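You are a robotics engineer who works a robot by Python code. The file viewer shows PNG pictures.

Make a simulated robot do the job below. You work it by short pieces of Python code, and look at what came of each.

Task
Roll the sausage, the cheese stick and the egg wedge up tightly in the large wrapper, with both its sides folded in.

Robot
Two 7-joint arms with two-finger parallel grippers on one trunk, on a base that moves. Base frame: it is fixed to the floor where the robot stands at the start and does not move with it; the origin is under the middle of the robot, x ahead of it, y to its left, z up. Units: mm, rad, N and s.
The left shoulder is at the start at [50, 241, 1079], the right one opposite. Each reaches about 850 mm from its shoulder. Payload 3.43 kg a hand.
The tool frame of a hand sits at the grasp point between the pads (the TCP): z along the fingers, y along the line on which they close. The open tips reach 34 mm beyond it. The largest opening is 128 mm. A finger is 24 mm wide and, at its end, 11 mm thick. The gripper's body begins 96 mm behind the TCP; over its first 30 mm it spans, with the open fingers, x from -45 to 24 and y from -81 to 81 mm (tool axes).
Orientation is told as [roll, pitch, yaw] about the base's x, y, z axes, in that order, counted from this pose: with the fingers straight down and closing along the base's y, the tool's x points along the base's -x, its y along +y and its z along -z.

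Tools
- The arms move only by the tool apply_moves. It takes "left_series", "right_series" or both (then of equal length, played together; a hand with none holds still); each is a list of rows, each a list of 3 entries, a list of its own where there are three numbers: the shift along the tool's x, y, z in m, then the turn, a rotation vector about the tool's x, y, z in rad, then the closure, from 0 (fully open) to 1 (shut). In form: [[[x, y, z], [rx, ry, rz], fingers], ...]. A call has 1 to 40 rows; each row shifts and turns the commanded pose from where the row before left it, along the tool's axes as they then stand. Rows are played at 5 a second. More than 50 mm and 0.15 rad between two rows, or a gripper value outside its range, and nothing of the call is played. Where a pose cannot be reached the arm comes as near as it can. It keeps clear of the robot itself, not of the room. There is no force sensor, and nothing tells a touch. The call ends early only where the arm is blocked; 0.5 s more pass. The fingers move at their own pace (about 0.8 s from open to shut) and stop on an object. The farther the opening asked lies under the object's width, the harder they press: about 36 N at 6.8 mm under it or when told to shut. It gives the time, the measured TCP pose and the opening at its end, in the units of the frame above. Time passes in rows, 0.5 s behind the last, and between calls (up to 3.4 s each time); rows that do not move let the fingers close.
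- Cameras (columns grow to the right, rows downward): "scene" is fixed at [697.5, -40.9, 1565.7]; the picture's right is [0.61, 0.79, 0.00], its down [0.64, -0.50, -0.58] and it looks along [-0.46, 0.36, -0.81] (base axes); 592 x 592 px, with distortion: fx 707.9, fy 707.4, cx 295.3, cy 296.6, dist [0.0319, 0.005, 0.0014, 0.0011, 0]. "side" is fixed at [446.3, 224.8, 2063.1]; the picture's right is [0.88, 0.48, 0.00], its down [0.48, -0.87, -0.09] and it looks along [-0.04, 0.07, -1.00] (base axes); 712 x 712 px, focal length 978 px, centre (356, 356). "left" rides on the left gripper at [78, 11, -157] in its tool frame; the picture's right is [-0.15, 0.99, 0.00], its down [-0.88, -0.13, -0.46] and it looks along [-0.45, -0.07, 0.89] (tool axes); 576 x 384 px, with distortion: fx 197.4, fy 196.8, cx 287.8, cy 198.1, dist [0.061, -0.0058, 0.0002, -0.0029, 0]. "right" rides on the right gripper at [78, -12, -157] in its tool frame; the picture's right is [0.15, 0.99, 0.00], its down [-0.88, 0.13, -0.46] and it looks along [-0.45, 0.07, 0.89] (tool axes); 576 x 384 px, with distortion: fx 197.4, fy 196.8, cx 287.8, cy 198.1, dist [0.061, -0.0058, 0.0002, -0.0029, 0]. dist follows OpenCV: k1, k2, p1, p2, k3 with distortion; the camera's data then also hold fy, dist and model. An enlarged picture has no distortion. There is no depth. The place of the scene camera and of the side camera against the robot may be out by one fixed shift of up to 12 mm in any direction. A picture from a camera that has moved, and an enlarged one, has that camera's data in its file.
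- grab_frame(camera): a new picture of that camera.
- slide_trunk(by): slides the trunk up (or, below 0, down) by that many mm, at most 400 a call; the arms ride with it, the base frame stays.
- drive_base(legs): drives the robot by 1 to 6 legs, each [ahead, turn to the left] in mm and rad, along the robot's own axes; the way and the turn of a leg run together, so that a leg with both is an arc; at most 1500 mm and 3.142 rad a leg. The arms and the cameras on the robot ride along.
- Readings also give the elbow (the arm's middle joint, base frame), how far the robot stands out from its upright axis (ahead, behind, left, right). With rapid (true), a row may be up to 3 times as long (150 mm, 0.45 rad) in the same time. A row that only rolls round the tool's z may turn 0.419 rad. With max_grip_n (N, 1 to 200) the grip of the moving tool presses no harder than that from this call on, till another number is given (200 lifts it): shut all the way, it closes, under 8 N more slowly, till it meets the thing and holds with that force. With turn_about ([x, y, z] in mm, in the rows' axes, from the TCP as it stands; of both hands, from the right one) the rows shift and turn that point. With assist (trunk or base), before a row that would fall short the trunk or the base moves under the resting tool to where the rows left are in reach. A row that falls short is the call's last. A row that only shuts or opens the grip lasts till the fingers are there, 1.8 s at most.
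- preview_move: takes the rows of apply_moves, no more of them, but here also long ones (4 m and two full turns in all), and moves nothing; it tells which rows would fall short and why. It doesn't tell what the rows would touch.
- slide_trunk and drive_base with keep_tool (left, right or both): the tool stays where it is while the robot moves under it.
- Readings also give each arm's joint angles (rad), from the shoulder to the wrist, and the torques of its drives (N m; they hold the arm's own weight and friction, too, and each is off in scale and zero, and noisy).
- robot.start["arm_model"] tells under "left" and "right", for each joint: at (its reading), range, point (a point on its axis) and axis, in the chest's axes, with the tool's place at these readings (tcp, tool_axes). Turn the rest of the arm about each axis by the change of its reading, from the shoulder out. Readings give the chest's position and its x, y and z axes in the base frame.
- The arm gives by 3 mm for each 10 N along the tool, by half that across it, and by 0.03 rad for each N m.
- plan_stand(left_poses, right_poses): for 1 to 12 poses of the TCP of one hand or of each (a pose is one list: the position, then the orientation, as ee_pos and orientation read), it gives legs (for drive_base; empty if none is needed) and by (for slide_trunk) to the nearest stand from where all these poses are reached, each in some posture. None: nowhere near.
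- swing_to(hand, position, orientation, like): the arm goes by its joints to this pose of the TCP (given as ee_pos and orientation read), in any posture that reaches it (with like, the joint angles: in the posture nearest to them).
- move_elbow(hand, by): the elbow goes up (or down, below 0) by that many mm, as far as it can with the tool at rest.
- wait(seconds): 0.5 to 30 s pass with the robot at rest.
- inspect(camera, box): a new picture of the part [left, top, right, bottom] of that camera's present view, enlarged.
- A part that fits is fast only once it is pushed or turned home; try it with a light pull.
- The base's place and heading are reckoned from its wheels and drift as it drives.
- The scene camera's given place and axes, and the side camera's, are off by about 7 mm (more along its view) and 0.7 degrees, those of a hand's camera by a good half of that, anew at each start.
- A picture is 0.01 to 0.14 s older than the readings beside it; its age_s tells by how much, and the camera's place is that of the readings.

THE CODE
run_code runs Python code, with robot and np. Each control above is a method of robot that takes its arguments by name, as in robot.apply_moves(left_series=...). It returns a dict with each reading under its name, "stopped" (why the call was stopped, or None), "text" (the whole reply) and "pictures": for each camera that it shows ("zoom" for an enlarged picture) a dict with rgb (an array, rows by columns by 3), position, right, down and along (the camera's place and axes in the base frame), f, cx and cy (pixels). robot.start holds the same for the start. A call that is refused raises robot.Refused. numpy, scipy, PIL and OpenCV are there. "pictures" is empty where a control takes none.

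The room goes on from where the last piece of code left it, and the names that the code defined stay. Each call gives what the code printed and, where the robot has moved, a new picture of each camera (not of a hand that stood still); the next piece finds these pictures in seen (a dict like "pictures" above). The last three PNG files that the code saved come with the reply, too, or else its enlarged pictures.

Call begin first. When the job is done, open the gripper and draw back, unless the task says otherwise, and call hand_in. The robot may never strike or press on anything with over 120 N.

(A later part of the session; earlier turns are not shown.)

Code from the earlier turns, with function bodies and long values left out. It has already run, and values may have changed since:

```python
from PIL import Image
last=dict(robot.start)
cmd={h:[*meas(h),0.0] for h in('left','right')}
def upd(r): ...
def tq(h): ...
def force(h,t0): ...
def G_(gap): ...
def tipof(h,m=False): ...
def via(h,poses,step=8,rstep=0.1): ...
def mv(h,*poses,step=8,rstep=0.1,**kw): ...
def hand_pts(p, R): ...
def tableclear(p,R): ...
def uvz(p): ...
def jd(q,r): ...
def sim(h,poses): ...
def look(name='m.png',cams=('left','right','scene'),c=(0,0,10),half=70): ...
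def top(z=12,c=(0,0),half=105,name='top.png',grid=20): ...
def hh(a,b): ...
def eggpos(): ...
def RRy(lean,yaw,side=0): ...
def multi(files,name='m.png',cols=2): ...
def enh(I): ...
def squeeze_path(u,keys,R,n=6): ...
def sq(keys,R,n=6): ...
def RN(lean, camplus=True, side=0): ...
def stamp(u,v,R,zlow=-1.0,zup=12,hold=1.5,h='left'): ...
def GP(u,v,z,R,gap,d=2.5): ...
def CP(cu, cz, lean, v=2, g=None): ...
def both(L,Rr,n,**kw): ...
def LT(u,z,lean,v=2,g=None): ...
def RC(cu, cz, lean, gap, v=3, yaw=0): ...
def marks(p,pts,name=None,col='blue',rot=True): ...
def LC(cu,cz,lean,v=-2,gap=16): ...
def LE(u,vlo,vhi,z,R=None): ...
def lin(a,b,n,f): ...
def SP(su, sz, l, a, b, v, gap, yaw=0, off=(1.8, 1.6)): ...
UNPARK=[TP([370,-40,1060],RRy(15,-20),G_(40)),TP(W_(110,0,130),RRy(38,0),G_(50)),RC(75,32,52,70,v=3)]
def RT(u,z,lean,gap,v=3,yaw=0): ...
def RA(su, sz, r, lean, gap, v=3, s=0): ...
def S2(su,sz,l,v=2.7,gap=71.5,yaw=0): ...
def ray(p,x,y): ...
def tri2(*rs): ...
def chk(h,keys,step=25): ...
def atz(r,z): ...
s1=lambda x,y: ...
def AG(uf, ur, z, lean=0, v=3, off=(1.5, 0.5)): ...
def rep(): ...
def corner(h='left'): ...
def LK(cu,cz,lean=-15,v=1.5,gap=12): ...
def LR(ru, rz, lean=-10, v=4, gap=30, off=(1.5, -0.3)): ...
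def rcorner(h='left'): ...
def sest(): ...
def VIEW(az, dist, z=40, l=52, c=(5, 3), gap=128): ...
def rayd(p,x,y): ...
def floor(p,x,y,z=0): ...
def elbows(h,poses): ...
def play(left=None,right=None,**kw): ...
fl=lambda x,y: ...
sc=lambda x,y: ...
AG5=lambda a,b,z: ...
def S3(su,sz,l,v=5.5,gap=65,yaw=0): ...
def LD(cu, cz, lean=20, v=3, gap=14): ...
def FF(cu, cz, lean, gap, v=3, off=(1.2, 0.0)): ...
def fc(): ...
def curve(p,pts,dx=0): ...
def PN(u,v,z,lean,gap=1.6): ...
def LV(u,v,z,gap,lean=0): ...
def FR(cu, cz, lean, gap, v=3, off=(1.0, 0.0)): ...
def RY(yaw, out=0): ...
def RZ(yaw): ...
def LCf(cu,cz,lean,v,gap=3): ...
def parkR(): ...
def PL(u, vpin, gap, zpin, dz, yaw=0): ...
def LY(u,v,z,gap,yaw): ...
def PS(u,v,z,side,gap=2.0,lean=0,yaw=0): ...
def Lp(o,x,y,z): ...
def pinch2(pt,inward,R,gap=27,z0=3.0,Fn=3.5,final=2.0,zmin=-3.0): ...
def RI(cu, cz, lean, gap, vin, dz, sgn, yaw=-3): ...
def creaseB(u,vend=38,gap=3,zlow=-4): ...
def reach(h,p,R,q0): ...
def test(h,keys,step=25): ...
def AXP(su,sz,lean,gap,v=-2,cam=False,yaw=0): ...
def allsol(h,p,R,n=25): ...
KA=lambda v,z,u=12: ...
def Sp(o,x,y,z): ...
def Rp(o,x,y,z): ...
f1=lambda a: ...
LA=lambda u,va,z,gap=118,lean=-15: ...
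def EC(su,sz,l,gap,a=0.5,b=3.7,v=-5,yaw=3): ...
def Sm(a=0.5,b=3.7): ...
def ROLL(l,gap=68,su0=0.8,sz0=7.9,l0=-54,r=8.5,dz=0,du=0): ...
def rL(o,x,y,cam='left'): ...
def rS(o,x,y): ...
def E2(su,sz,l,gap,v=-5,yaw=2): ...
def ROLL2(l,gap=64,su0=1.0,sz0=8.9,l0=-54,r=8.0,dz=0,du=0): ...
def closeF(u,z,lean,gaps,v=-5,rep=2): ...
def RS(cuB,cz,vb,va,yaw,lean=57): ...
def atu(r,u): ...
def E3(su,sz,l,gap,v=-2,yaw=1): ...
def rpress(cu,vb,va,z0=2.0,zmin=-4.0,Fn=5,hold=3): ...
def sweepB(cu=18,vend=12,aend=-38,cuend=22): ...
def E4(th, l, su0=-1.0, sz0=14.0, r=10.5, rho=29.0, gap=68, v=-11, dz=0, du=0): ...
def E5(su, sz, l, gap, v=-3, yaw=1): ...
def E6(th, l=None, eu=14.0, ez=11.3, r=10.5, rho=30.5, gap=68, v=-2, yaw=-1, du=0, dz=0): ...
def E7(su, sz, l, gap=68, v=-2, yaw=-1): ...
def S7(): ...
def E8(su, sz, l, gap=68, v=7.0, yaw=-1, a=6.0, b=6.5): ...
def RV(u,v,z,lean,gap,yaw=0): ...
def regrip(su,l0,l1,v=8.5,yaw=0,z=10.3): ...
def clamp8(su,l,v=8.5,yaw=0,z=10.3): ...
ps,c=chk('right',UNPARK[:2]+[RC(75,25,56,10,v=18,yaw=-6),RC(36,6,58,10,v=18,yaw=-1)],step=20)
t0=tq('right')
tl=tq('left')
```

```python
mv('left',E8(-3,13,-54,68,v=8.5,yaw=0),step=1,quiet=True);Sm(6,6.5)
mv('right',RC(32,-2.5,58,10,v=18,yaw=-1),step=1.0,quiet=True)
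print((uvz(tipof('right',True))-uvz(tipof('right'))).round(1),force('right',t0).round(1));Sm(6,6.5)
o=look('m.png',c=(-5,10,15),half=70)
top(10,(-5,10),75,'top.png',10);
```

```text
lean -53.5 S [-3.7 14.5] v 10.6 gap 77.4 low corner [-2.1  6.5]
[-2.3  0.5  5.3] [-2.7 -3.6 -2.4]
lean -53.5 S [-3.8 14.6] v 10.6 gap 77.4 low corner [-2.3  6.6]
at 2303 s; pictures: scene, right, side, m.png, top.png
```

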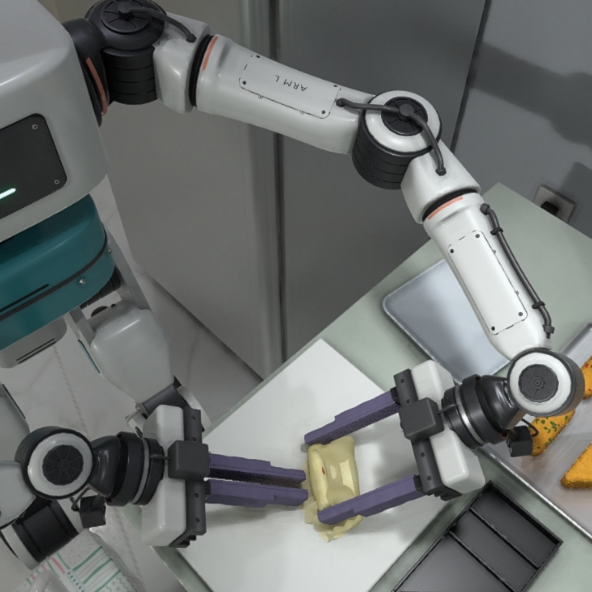

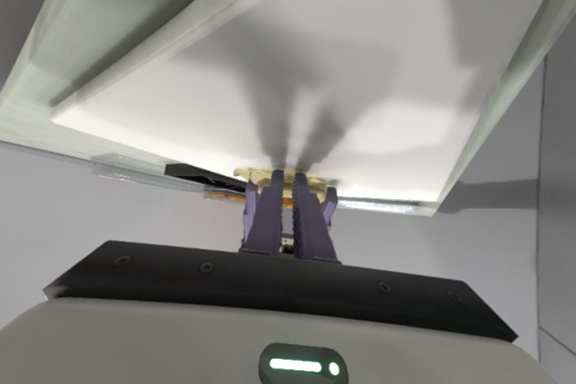

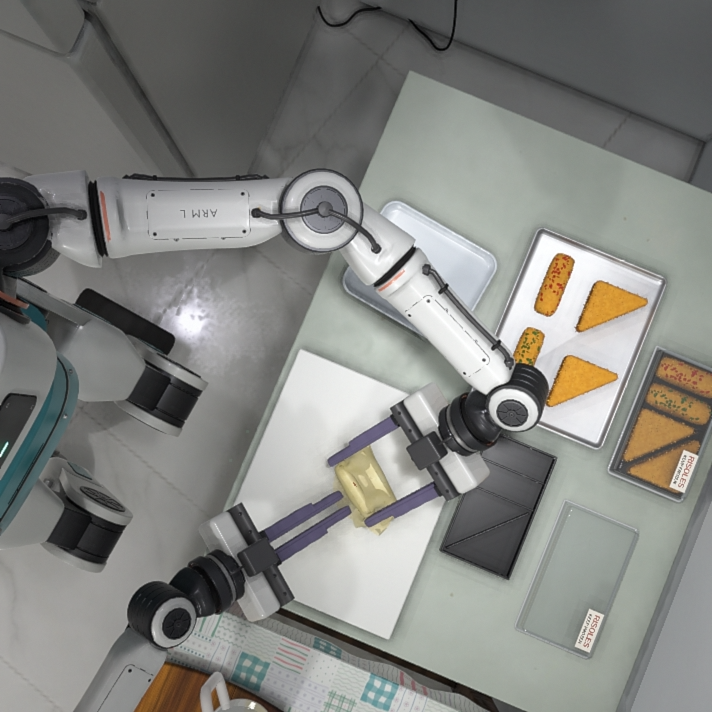

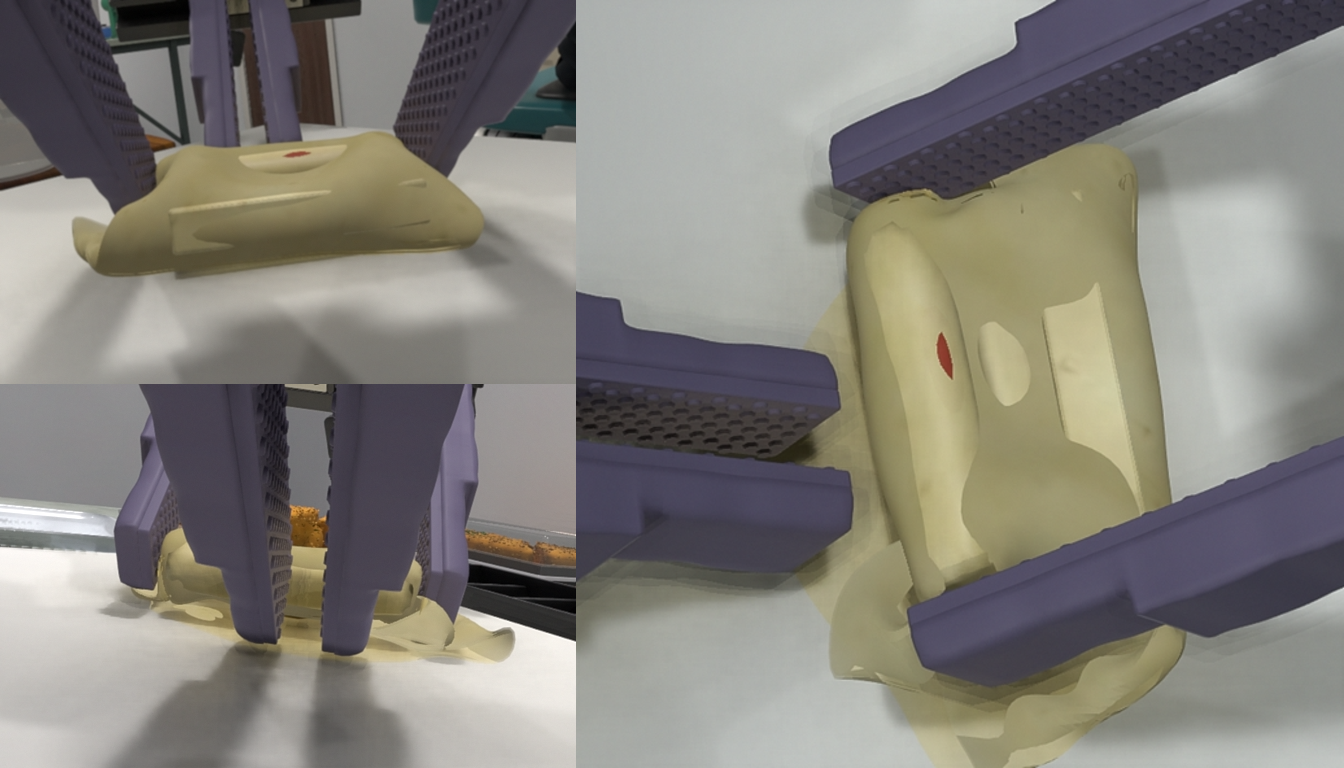

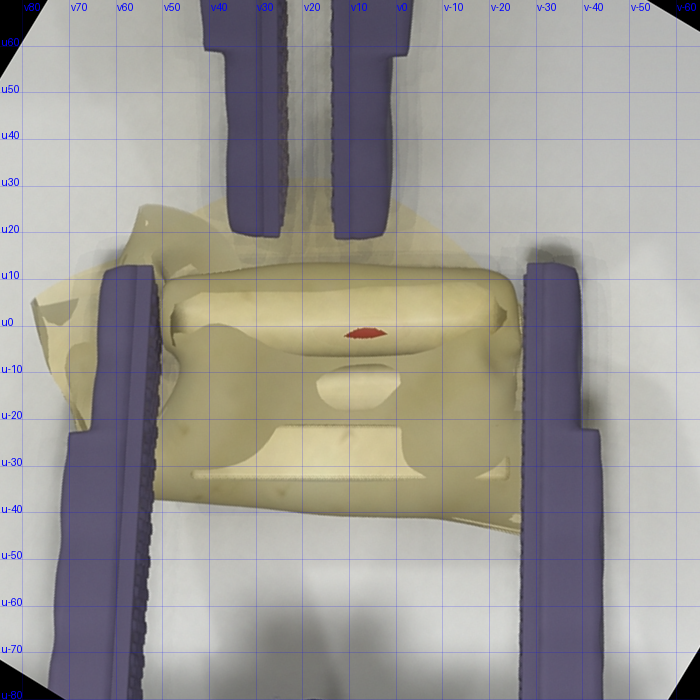

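```python
mv('right',RC(32,3,58,10,v=18,yaw=-1),RC(38,8,58,10,v=18,yaw=-1),step=2,quiet=True)
mv('right',RC(48,8,58,70,v=5,yaw=-1),step=4,quiet=True);upd(robot.wait(seconds=1.0))
o=look('m.png',cams=('right',),c=(5,10,10),half=50)
Image.open('m.png').resize((1152,768),Image.LANCZOS).save('m.png')
top(10,(-5,10),75,'top.png',10);
```

```text
at 2307 s; pictures: scene, right, side, m.png, top.png
```

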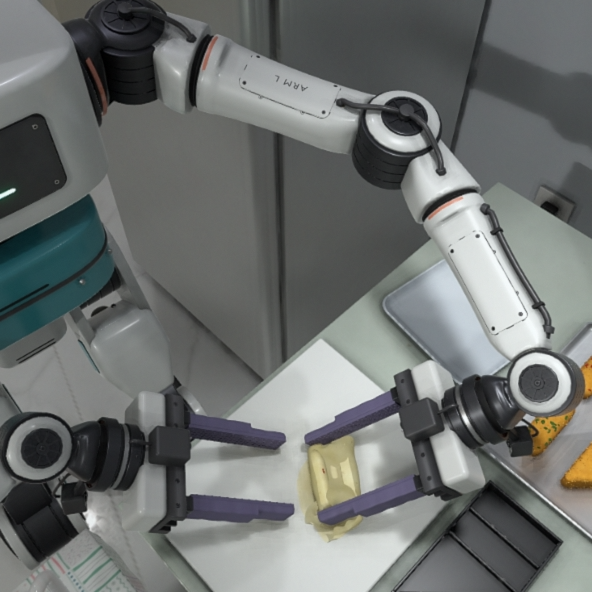

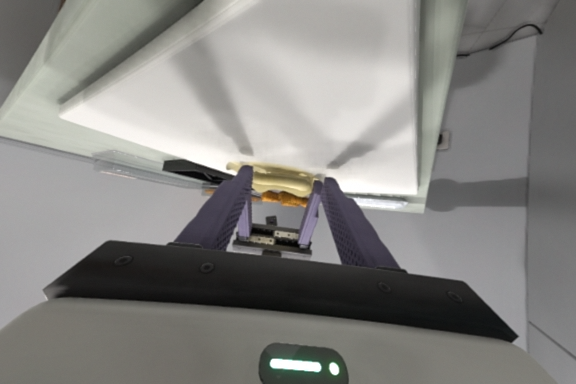

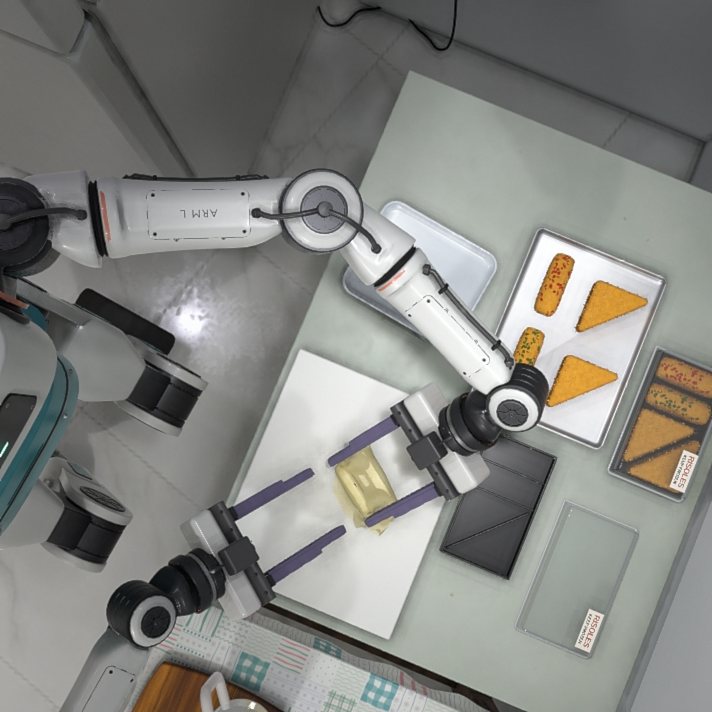

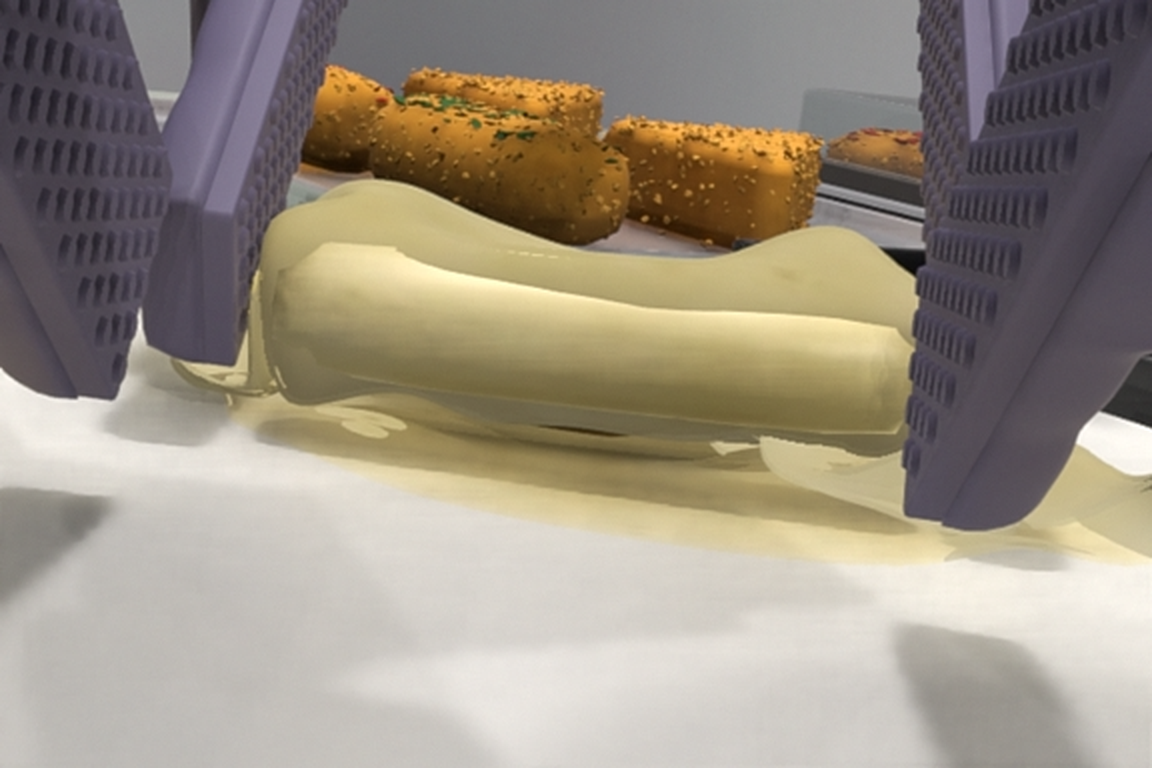

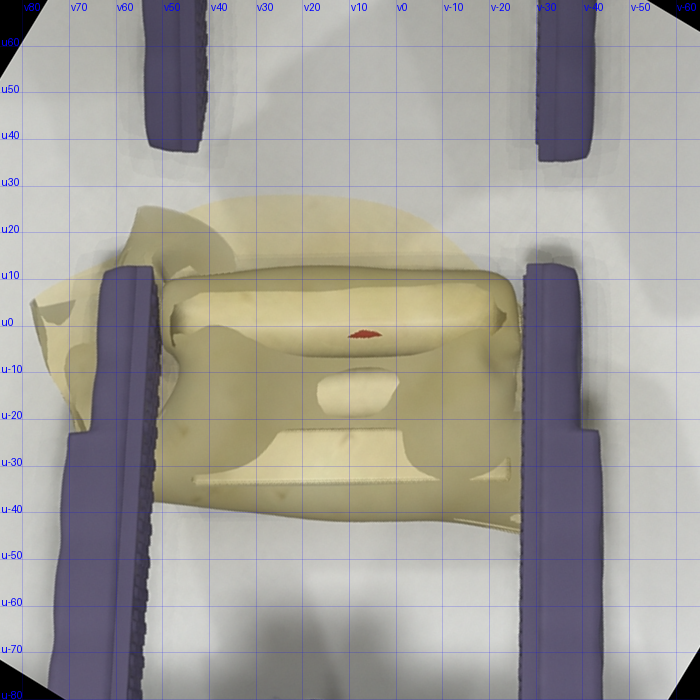

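```python
mv('right',RC(36,6,58,18,v=12,yaw=-1),step=4,quiet=True);upd(robot.wait(seconds=1.0))
mv('right',RC(26,2,58,18,v=12,yaw=-1),RC(19.5,1.5,58,18,v=12,yaw=-1),step=2,quiet=True)
t0=tq('right')
mv('right',RC(19.5,-3,58,18,v=12,yaw=-1),step=1.2,quiet=True)
mv('right',RC(23,-3,58,18,v=7,yaw=-1.5),RC(28,-3,58,18,v=1,yaw=-1),step=1.2,quiet=True)
print((uvz(tipof('right',True))-uvz(tipof('right'))).round(1),force('right',t0).round(1));Sm(6,6.5)
o=look('m.png',c=(-5,10,15),half=70)
top(10,(-5,10),75,'top.png',10);
```

```text
[-2.7  1.7  5.8] [-2.4  0.  -3.3]
lean -53.4 S [-2.4 14. ] v 9.9 gap 77.4 low corner [-0.9  6. ]
at 2316 s; pictures: scene, right, side, m.png, top.png
```

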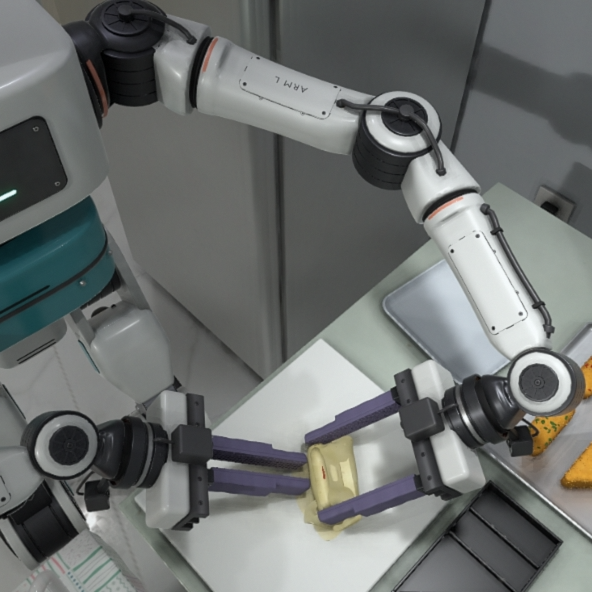

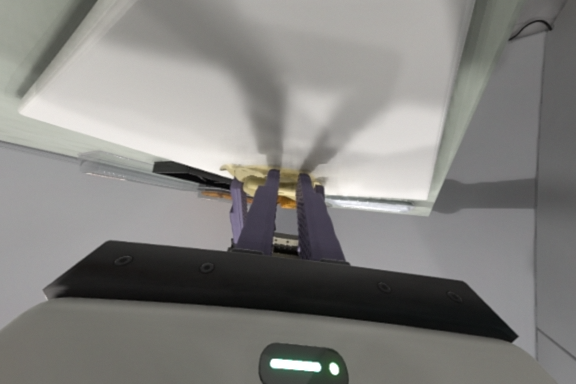

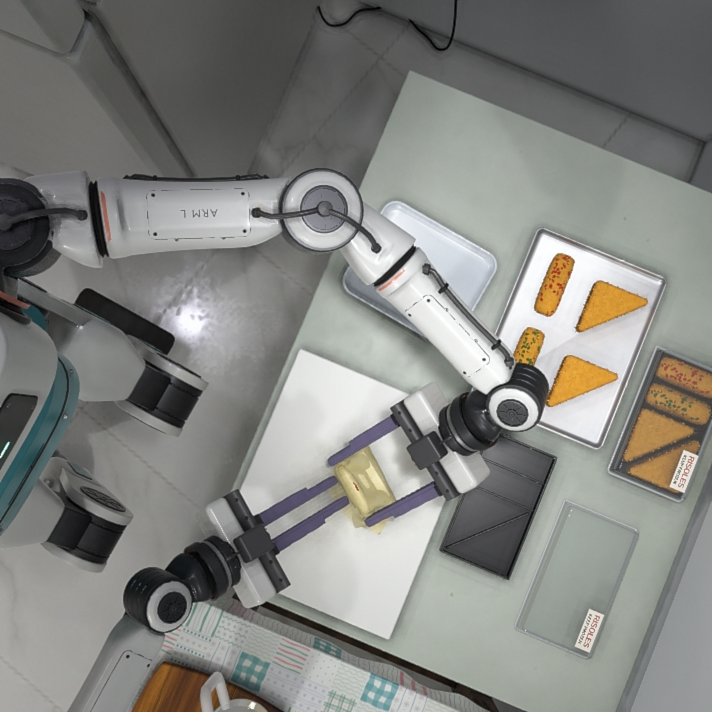

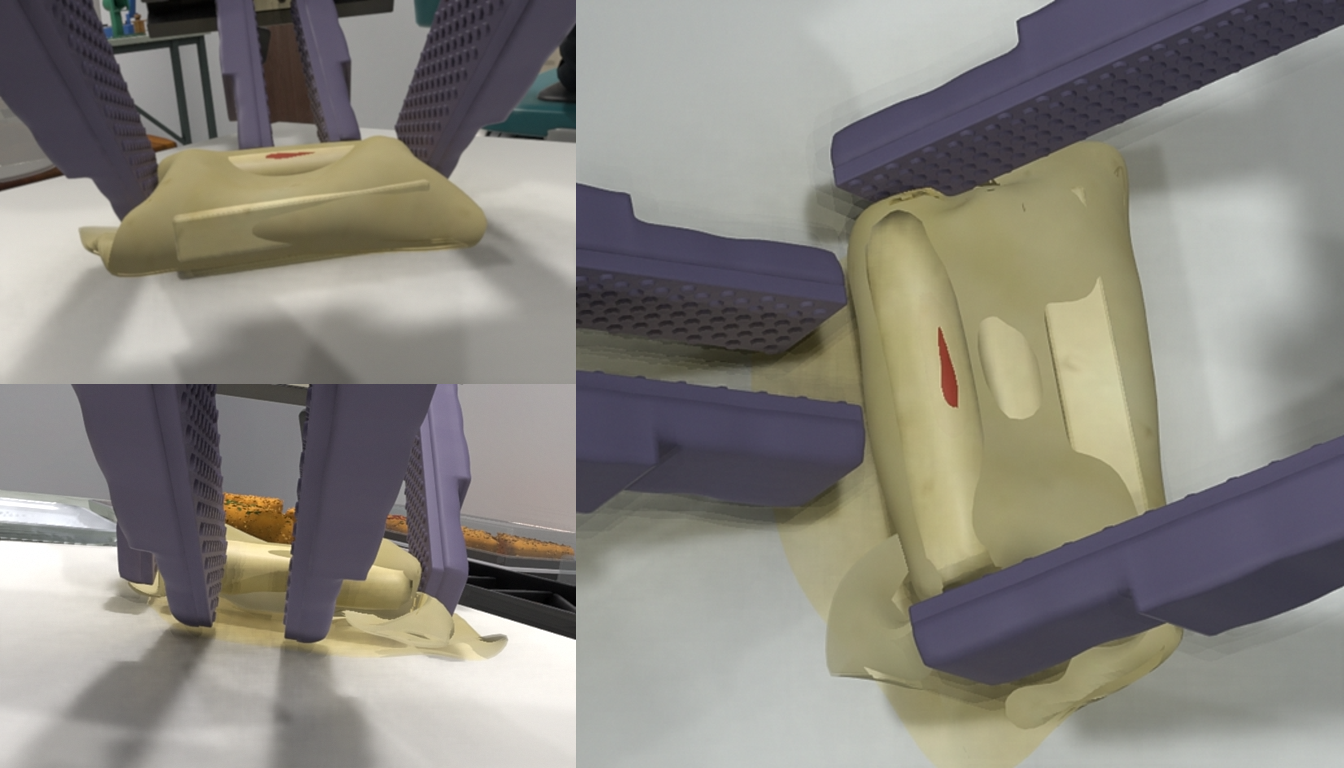

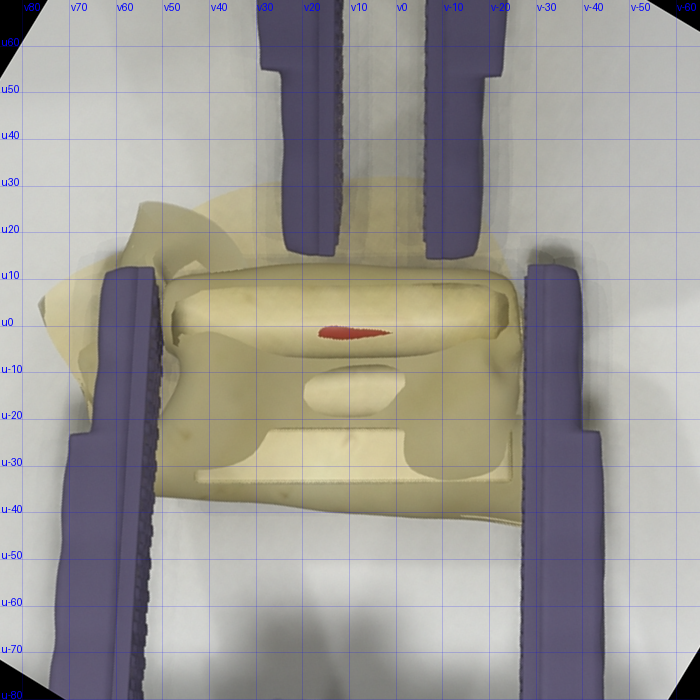

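```python
mv('right',RC(26,-3,58,18,v=4,yaw=-1),RC(26,3,58,18,v=4,yaw=-1),RC(40,10,58,18,v=6,yaw=-1),step=1.5,quiet=True)
mv('right',RC(50,14,57,100,v=16,yaw=-2),step=4,quiet=True)
# actual sausage = clamp point + (3.5,0)
ks=[E8(-27.5+28.5*np.cos(a)-3.5,11.5+28.5*np.sin(a),-54,68,v=8.5,yaw=0) for a in np.radians(np.arange(10,81,7))]
ps,c=chk('left',ks,step=4);print(c,len(ps))
play(left=ps,quiet=True);Sm(6,6.5)
o=look('m.png',c=(-15,15,18),half=72)
top(8,(-15,15),75,'top.png',10);
```

```text
(413, 24, 254, 35) 11
lean -53.4 S [-26.7  40.8] v 10.4 gap 77.5 low corner [-25.2  32.8]
at 2324 s; pictures: scene, right, left, side, m.png, top.png
```

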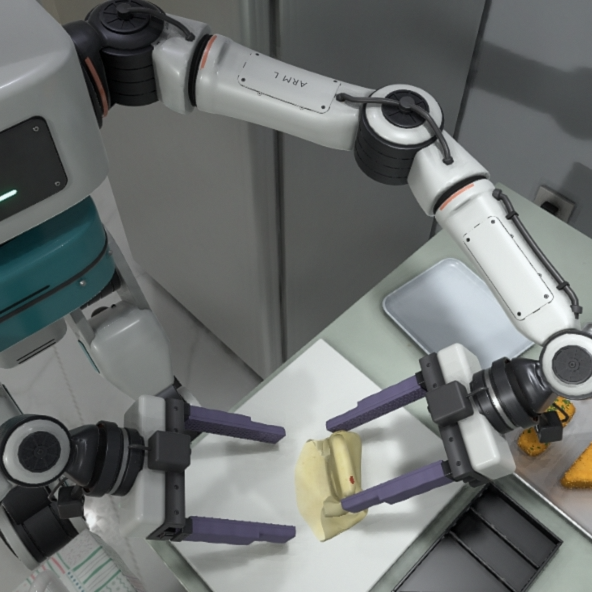

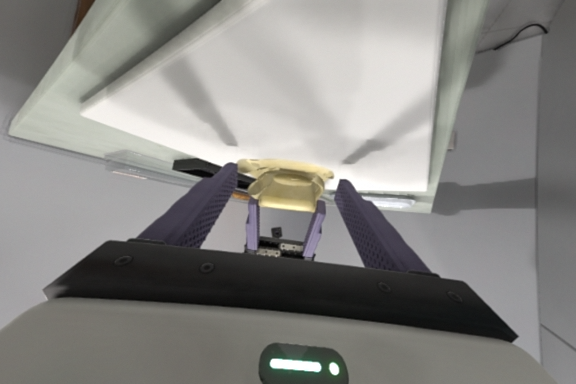

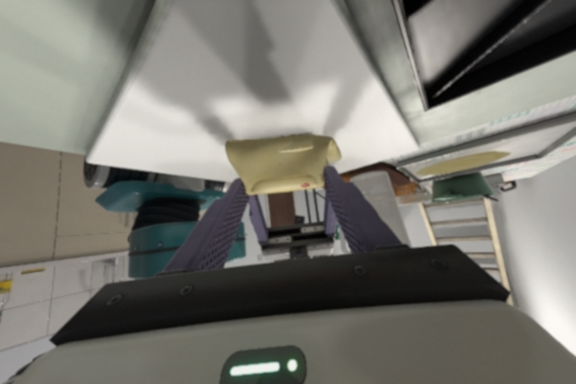

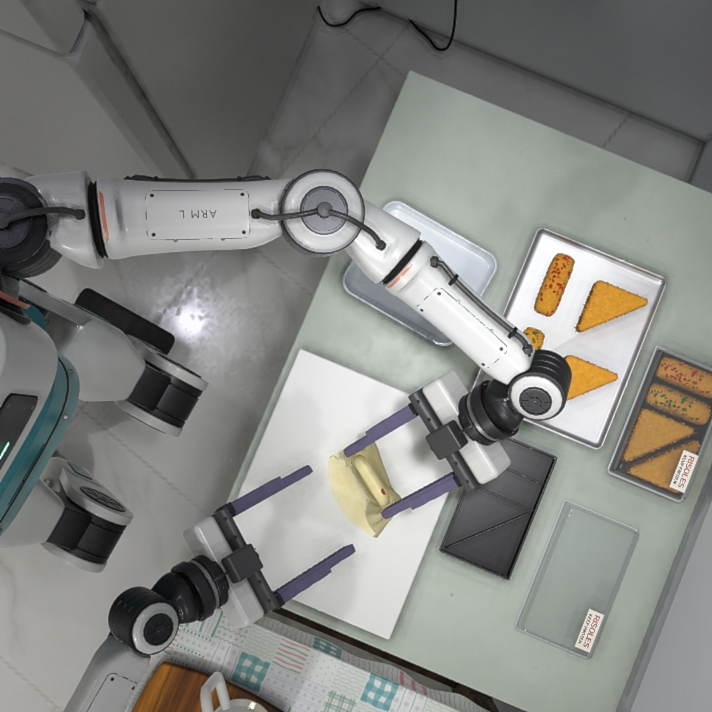

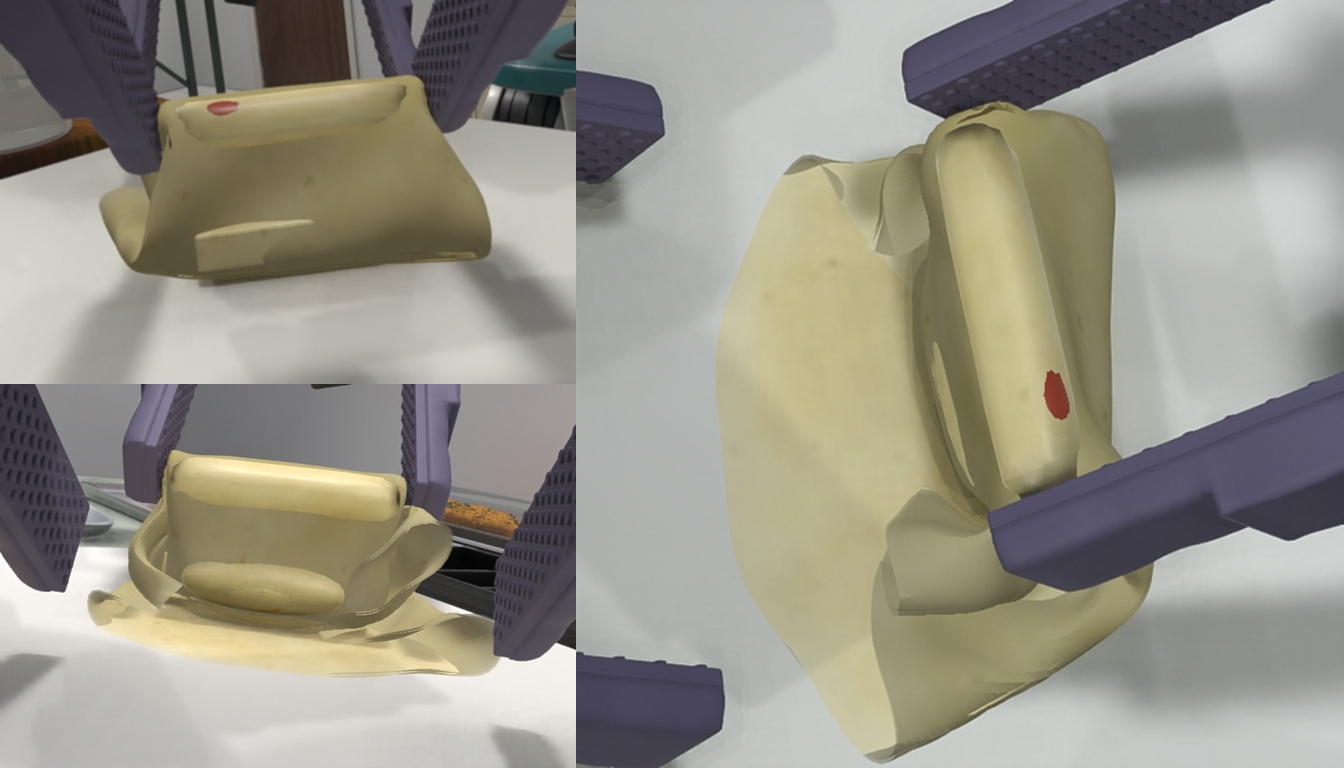

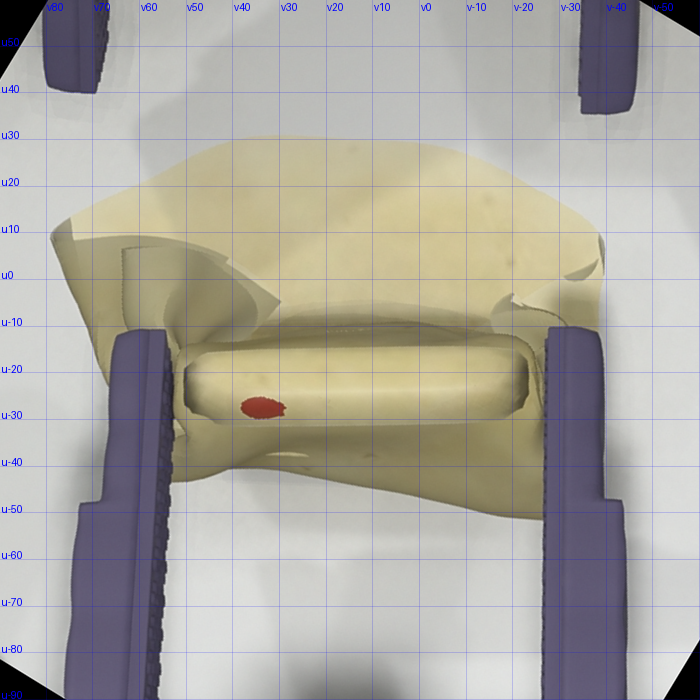

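```python
ps,c=chk('right',[RS(40,20,84,-42,-1),RS(8,14,84,-42,-1),RS(-4,4,84,-42,-1),RS(-5,0.5,84,-42,-1)],step=4);print(c)
assert c[0]>10 and c[1]>3 and c[2]>12 and c[3]>5
play(right=ps[:4],quiet=True);upd(robot.wait(seconds=1.0));play(right=ps[4:],quiet=True)
print((uvz(tipof('right',True))-uvz(tipof('right'))).round(1),last['right_finger_gap'])
ks=[RS(-5+0.15*i,0.5+0.15*i,84-3.1*i,-42,-1) for i in range(1,11)]
print(min(round(hh(tuple(cmd['left']),p)) for p in ks))
play(right=ks+ks[-1:]*2,quiet=True)
print((uvz(tipof('right',True))-uvz(tipof('right'))).round(1),last['right_finger_gap'])
o=look('m.png',c=(-10,20,15),half=72)
top(8,(-10,15),75,'top.png',10);
```

```text
(6, 10, 22, 17)
Traceback (most recent call last):
  File "code452", line 2, in <module>
    assert c[0]>10 and c[1]>3 and c[2]>12 and c[3]>5
           ^^^^^^^^^^^^^^^^^^^^^^^^^^^^^^^^^^^^^^^^^
AssertionError
at 2324 s; pictures: none, as the robot has not moved
```

```python
for yaw in (-1,-4,-7):
    for lean in (57,54,50):
        ps,c=chk('right',[RS(40,20,84,-42,yaw,lean),RS(8,14,84,-42,yaw,lean),RS(-5,0.5,84,-42,yaw,lean)],step=8);print(yaw,lean,c)
```

```text
-1 57 (6, 12, 22, 17)
-1 54 (8, 11, 25, 28)
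-1 50 (15, 11, 29, 41)
-4 57 (12, 8, 31, 17)
-4 54 (14, 7, 32, 28)
-4 50 (20, 7, 32, 41)
-7 57 (20, 4, 35, 17)
-7 54 (19, 4, 35, 28)
-7 50 (23, 4, 36, 41)
at 2324 s; pictures: none, as the robot has not moved
```

```python
LN,YW=51,-3
ps,c=chk('right',[RS(40,20,84,-42,YW,LN),RS(8,14,84,-42,YW,LN),RS(-3,4,84,-42,YW,LN),RS(-4,0.5,84,-42,YW,LN)],step=4);print(c)
assert c[0]>14 and c[1]>3 and c[2]>12 and c[3]>5
play(right=ps[:4],quiet=True);upd(robot.wait(seconds=1.0));play(right=ps[4:],quiet=True)
print((uvz(tipof('right',True))-uvz(tipof('right'))).round(1),last['right_finger_gap'])
ks=[RS(-4+0.15*i,0.5+0.15*i,84-3.1*i,-42,YW,LN) for i in range(1,11)]
print(min(round(hh(tuple(cmd['left']),p)) for p in ks))
play(right=ks+ks[-1:]*2,quiet=True)
print((uvz(tipof('right',True))-uvz(tipof('right'))).round(1),last['right_finger_gap'])
o=look('m.png',c=(-10,20,15),half=72)
top(8,(-10,15),75,'top.png',10);
```

```text
(16, 8, 31, 36)
[-2.6  0.3  1.9] 125.9
10
[-2.4  0.2  3.9] 94.3
at 2332 s; pictures: scene, right, side, m.png, top.png
```

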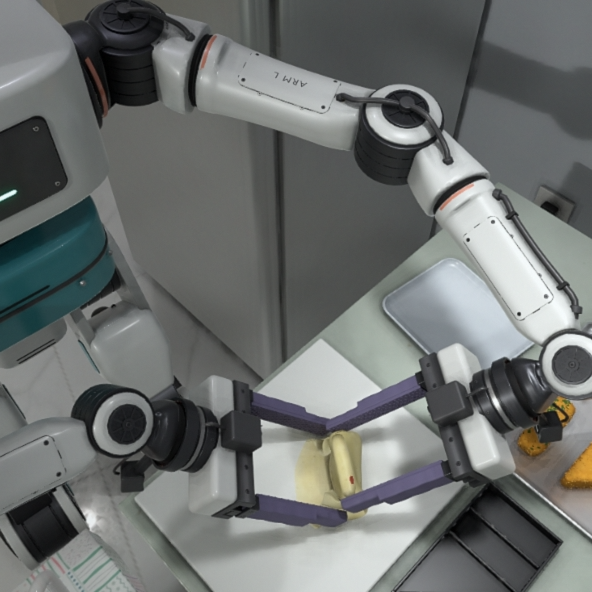

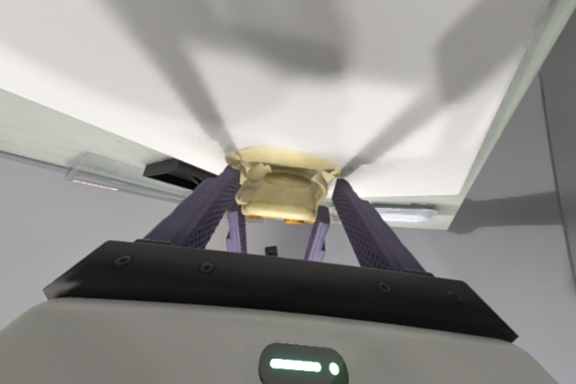

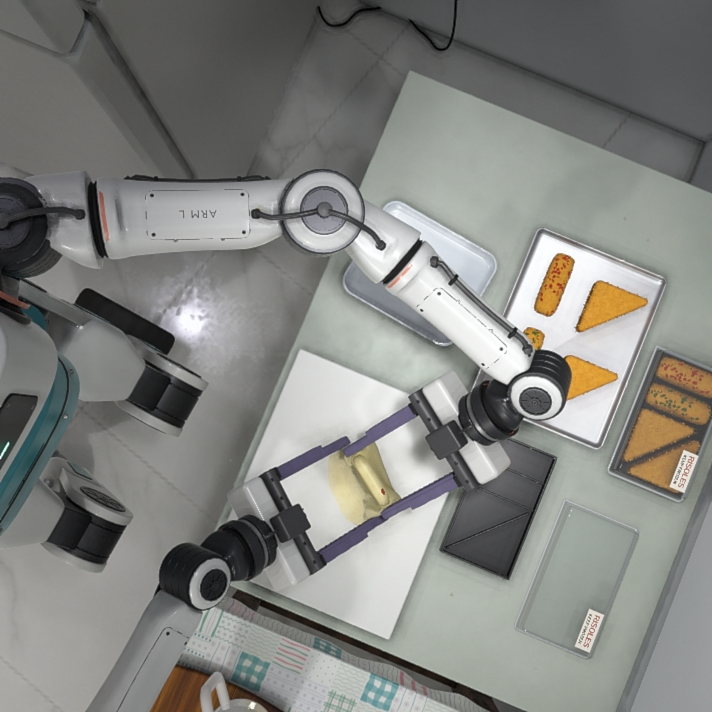

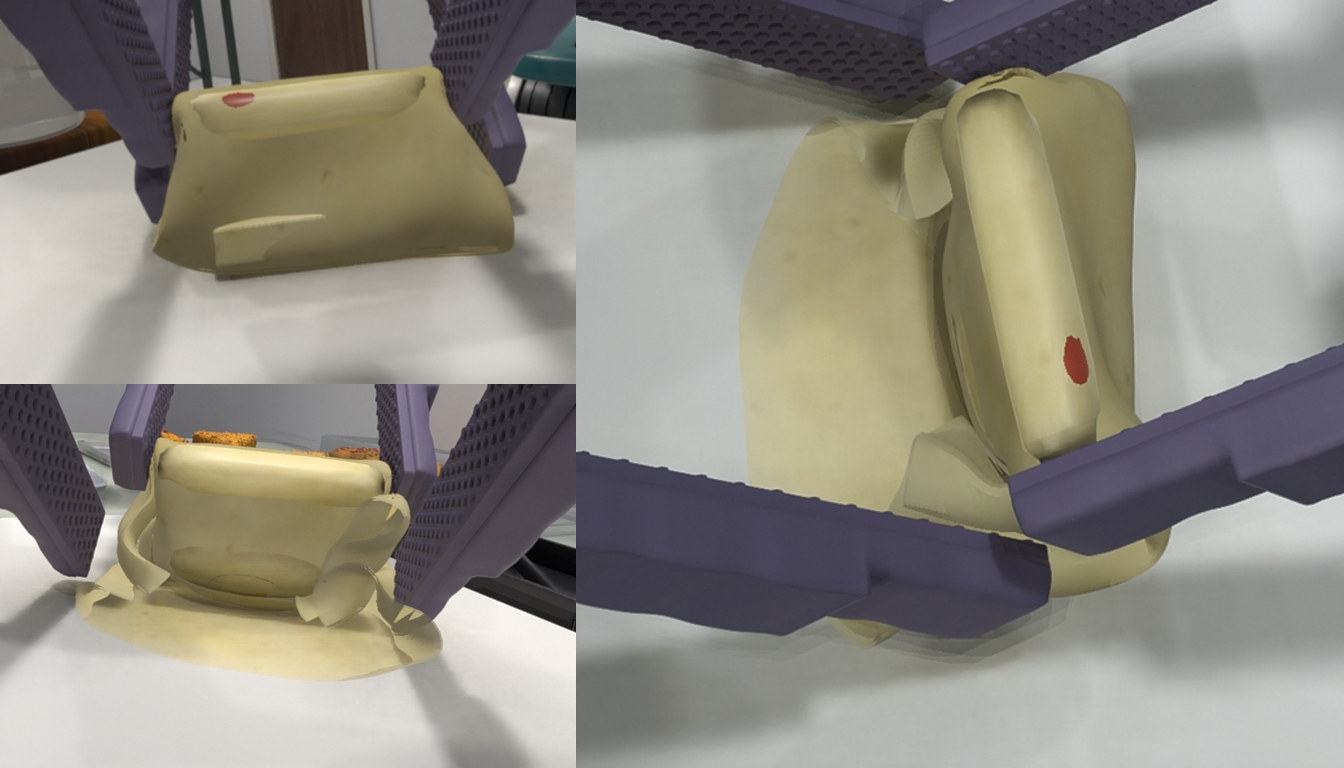

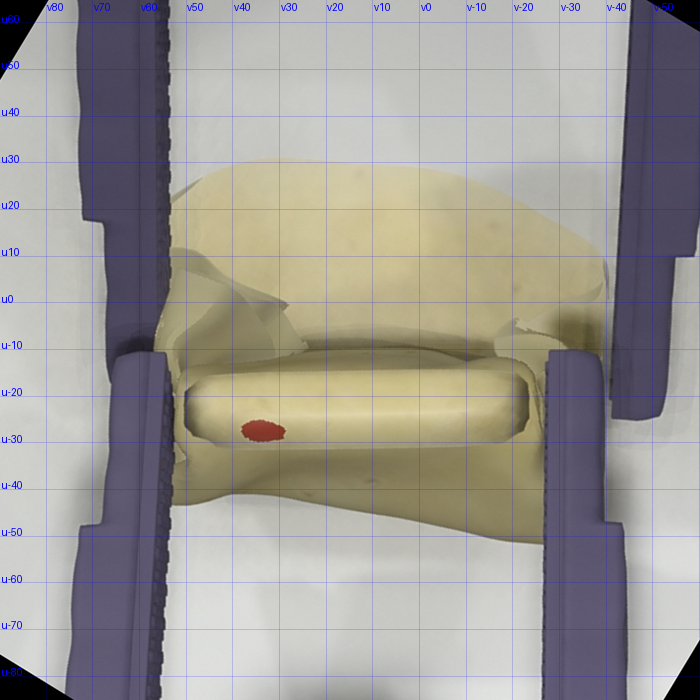

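```python
def lin(keys,n):
    K=np.array(keys,float);s=np.linspace(0,len(K)-1,n+1)[1:]
    return [[np.interp(x,np.arange(len(K)),K[:,j]) for j in range(K.shape[1])] for x in s]
ks=[RS(c,z,vb,-43,YW,l) for c,z,vb,l in lin([(-2.5,2,53,51),(6,1.5,52,53),(13,1.5,50,55)],8)]
play(right=ks+ks[-1:]*2,quiet=True)
o=look('m1.png',c=(0,30,12),half=60)
ks=[RS(c,z,vb,-43,YW,l) for c,z,vb,l in lin([(13,1.5,50,55),(15,3.5,43,56),(17,4,35,57)],5)]
play(right=ks+ks[-1:]*3,quiet=True)
print((uvz(tipof('right',True))-uvz(tipof('right'))).round(1),last['right_finger_gap'])
o=look('m.png',c=(0,30,12),half=60)
top(8,(-10,15),75,'top.png',10);
```

```text
[-2.5  2.1  3.9] 77.9
at 2336 s; pictures: scene, right, side, m1.png, m.png, top.png
```

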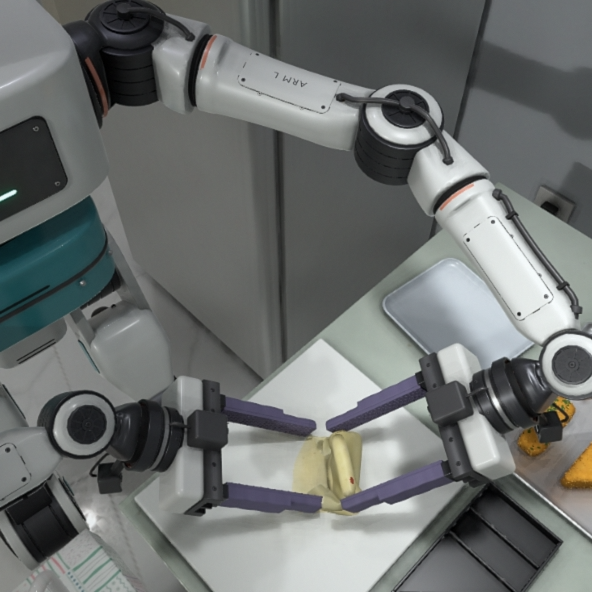

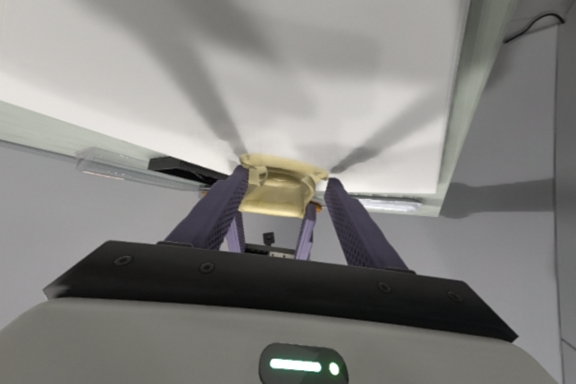

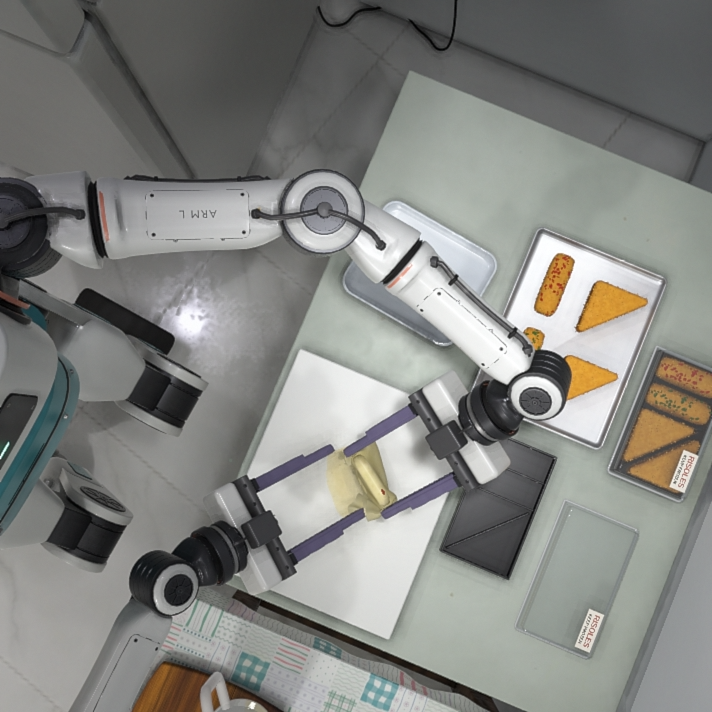

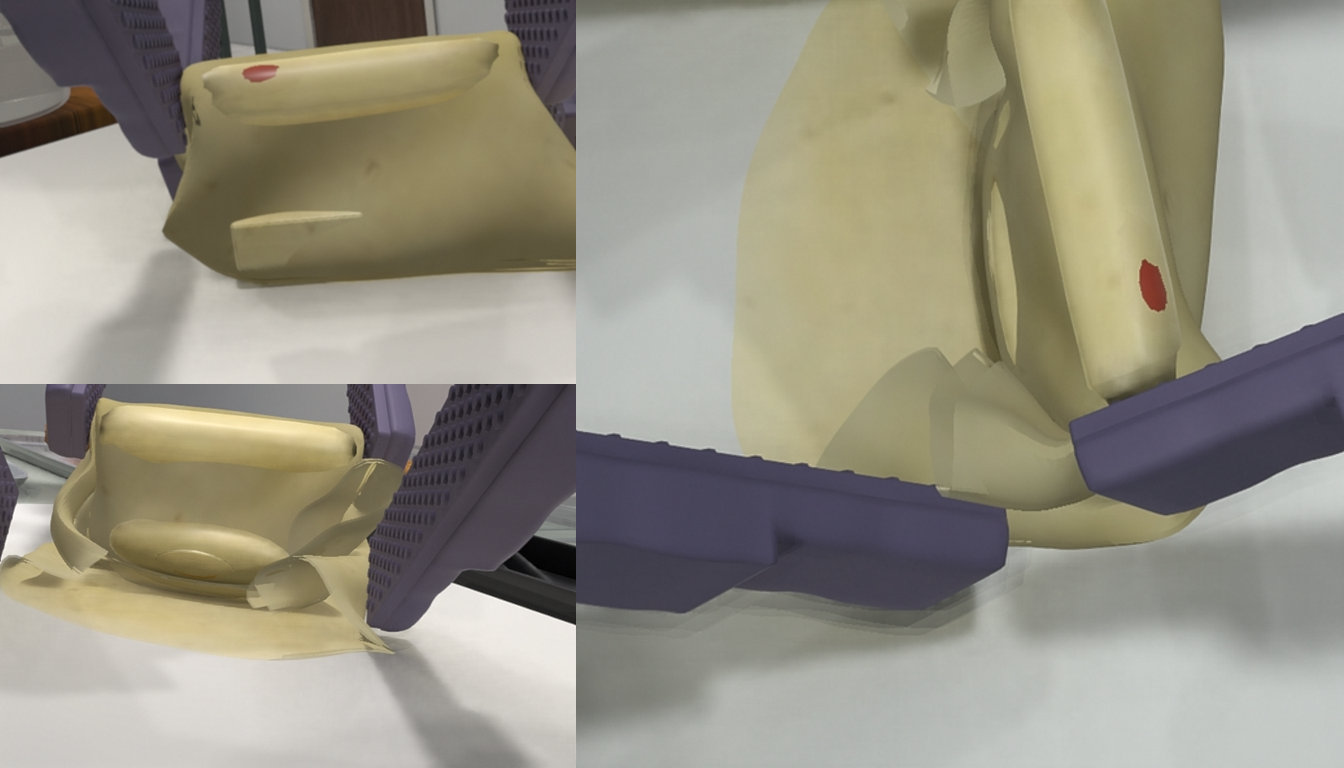

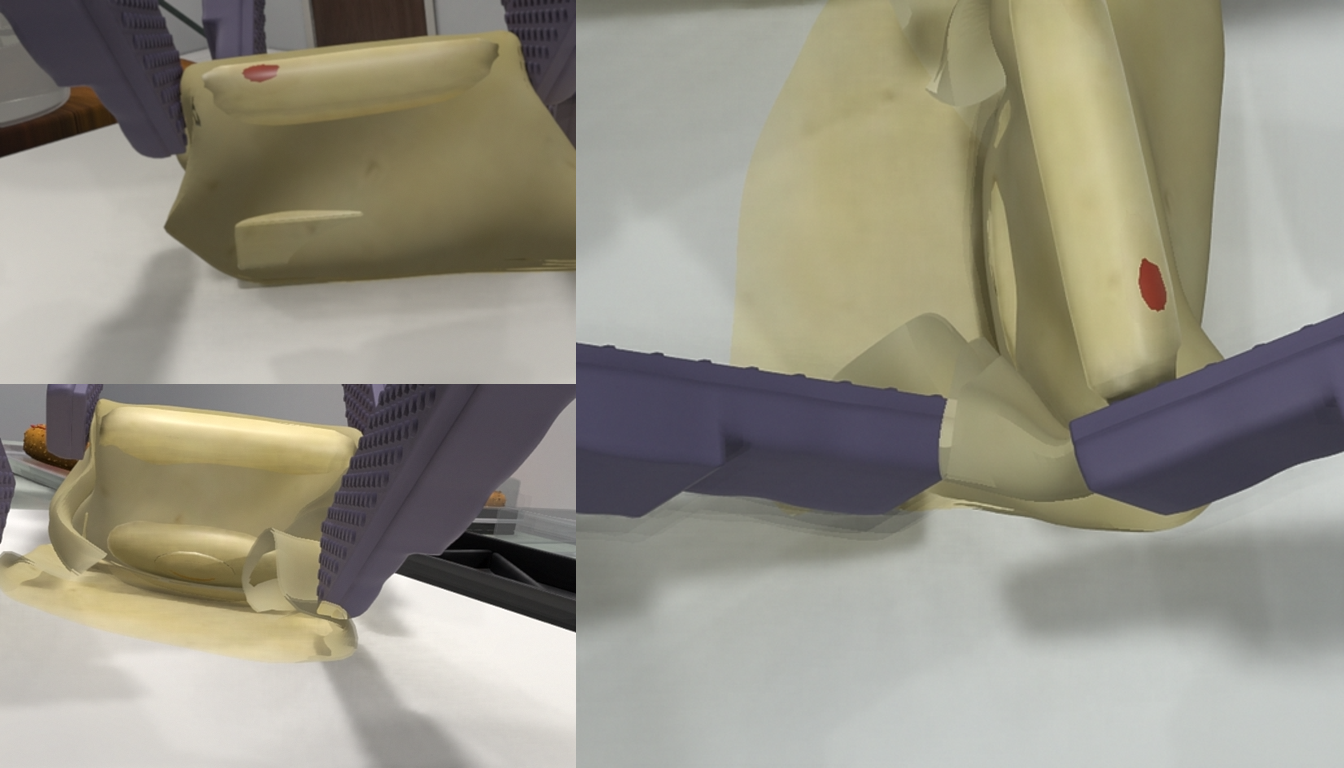

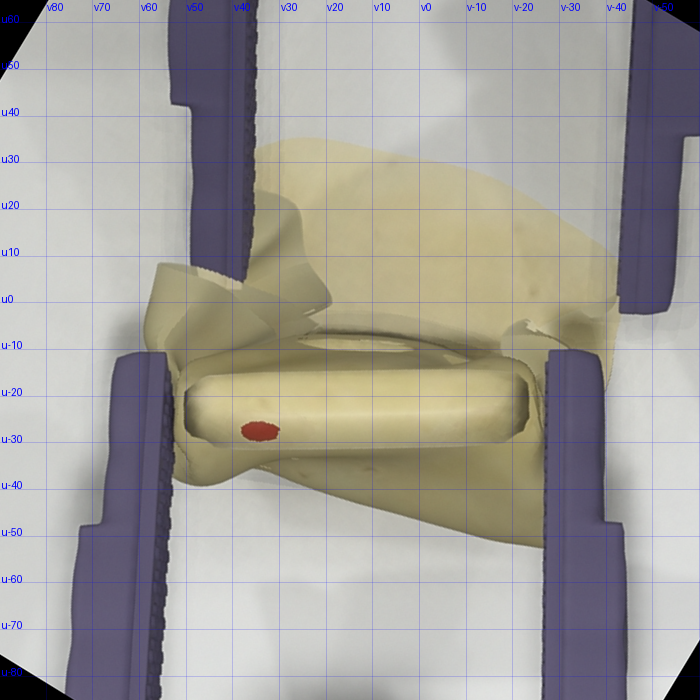

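```python
ks=[RS(c,z,35,va,yw,57) for c,z,va,yw in lin([(17,4,-43,-3),(19,4,-32,-1),(19.5,3.5,-20,0),(19.5,3,-9,0)],11)]
ps,c=chk('right',ks,step=6);print(c)
assert c[0]>14 and c[1]>3 and c[2]>12
play(right=ks+ks[-1:]*3,quiet=True)
t0=tq('right')
mv('right',RS(19.5,-2.5,35,-9,0),step=1.2,quiet=True)
print((uvz(tipof('right',True))-uvz(tipof('right'))).round(1),last['right_finger_gap'],force('right',t0).round(1))
o=look('m.png',c=(-8,15,15),half=65)
top(8,(-10,15),75,'top.png',10);
```

```text
(16, 25, 26, 20)
[-2.4  1.6  5.2] 43.7 [-1.  -0.7 -2.1]
at 2340 s; pictures: scene, right, side, m.png, top.png
```

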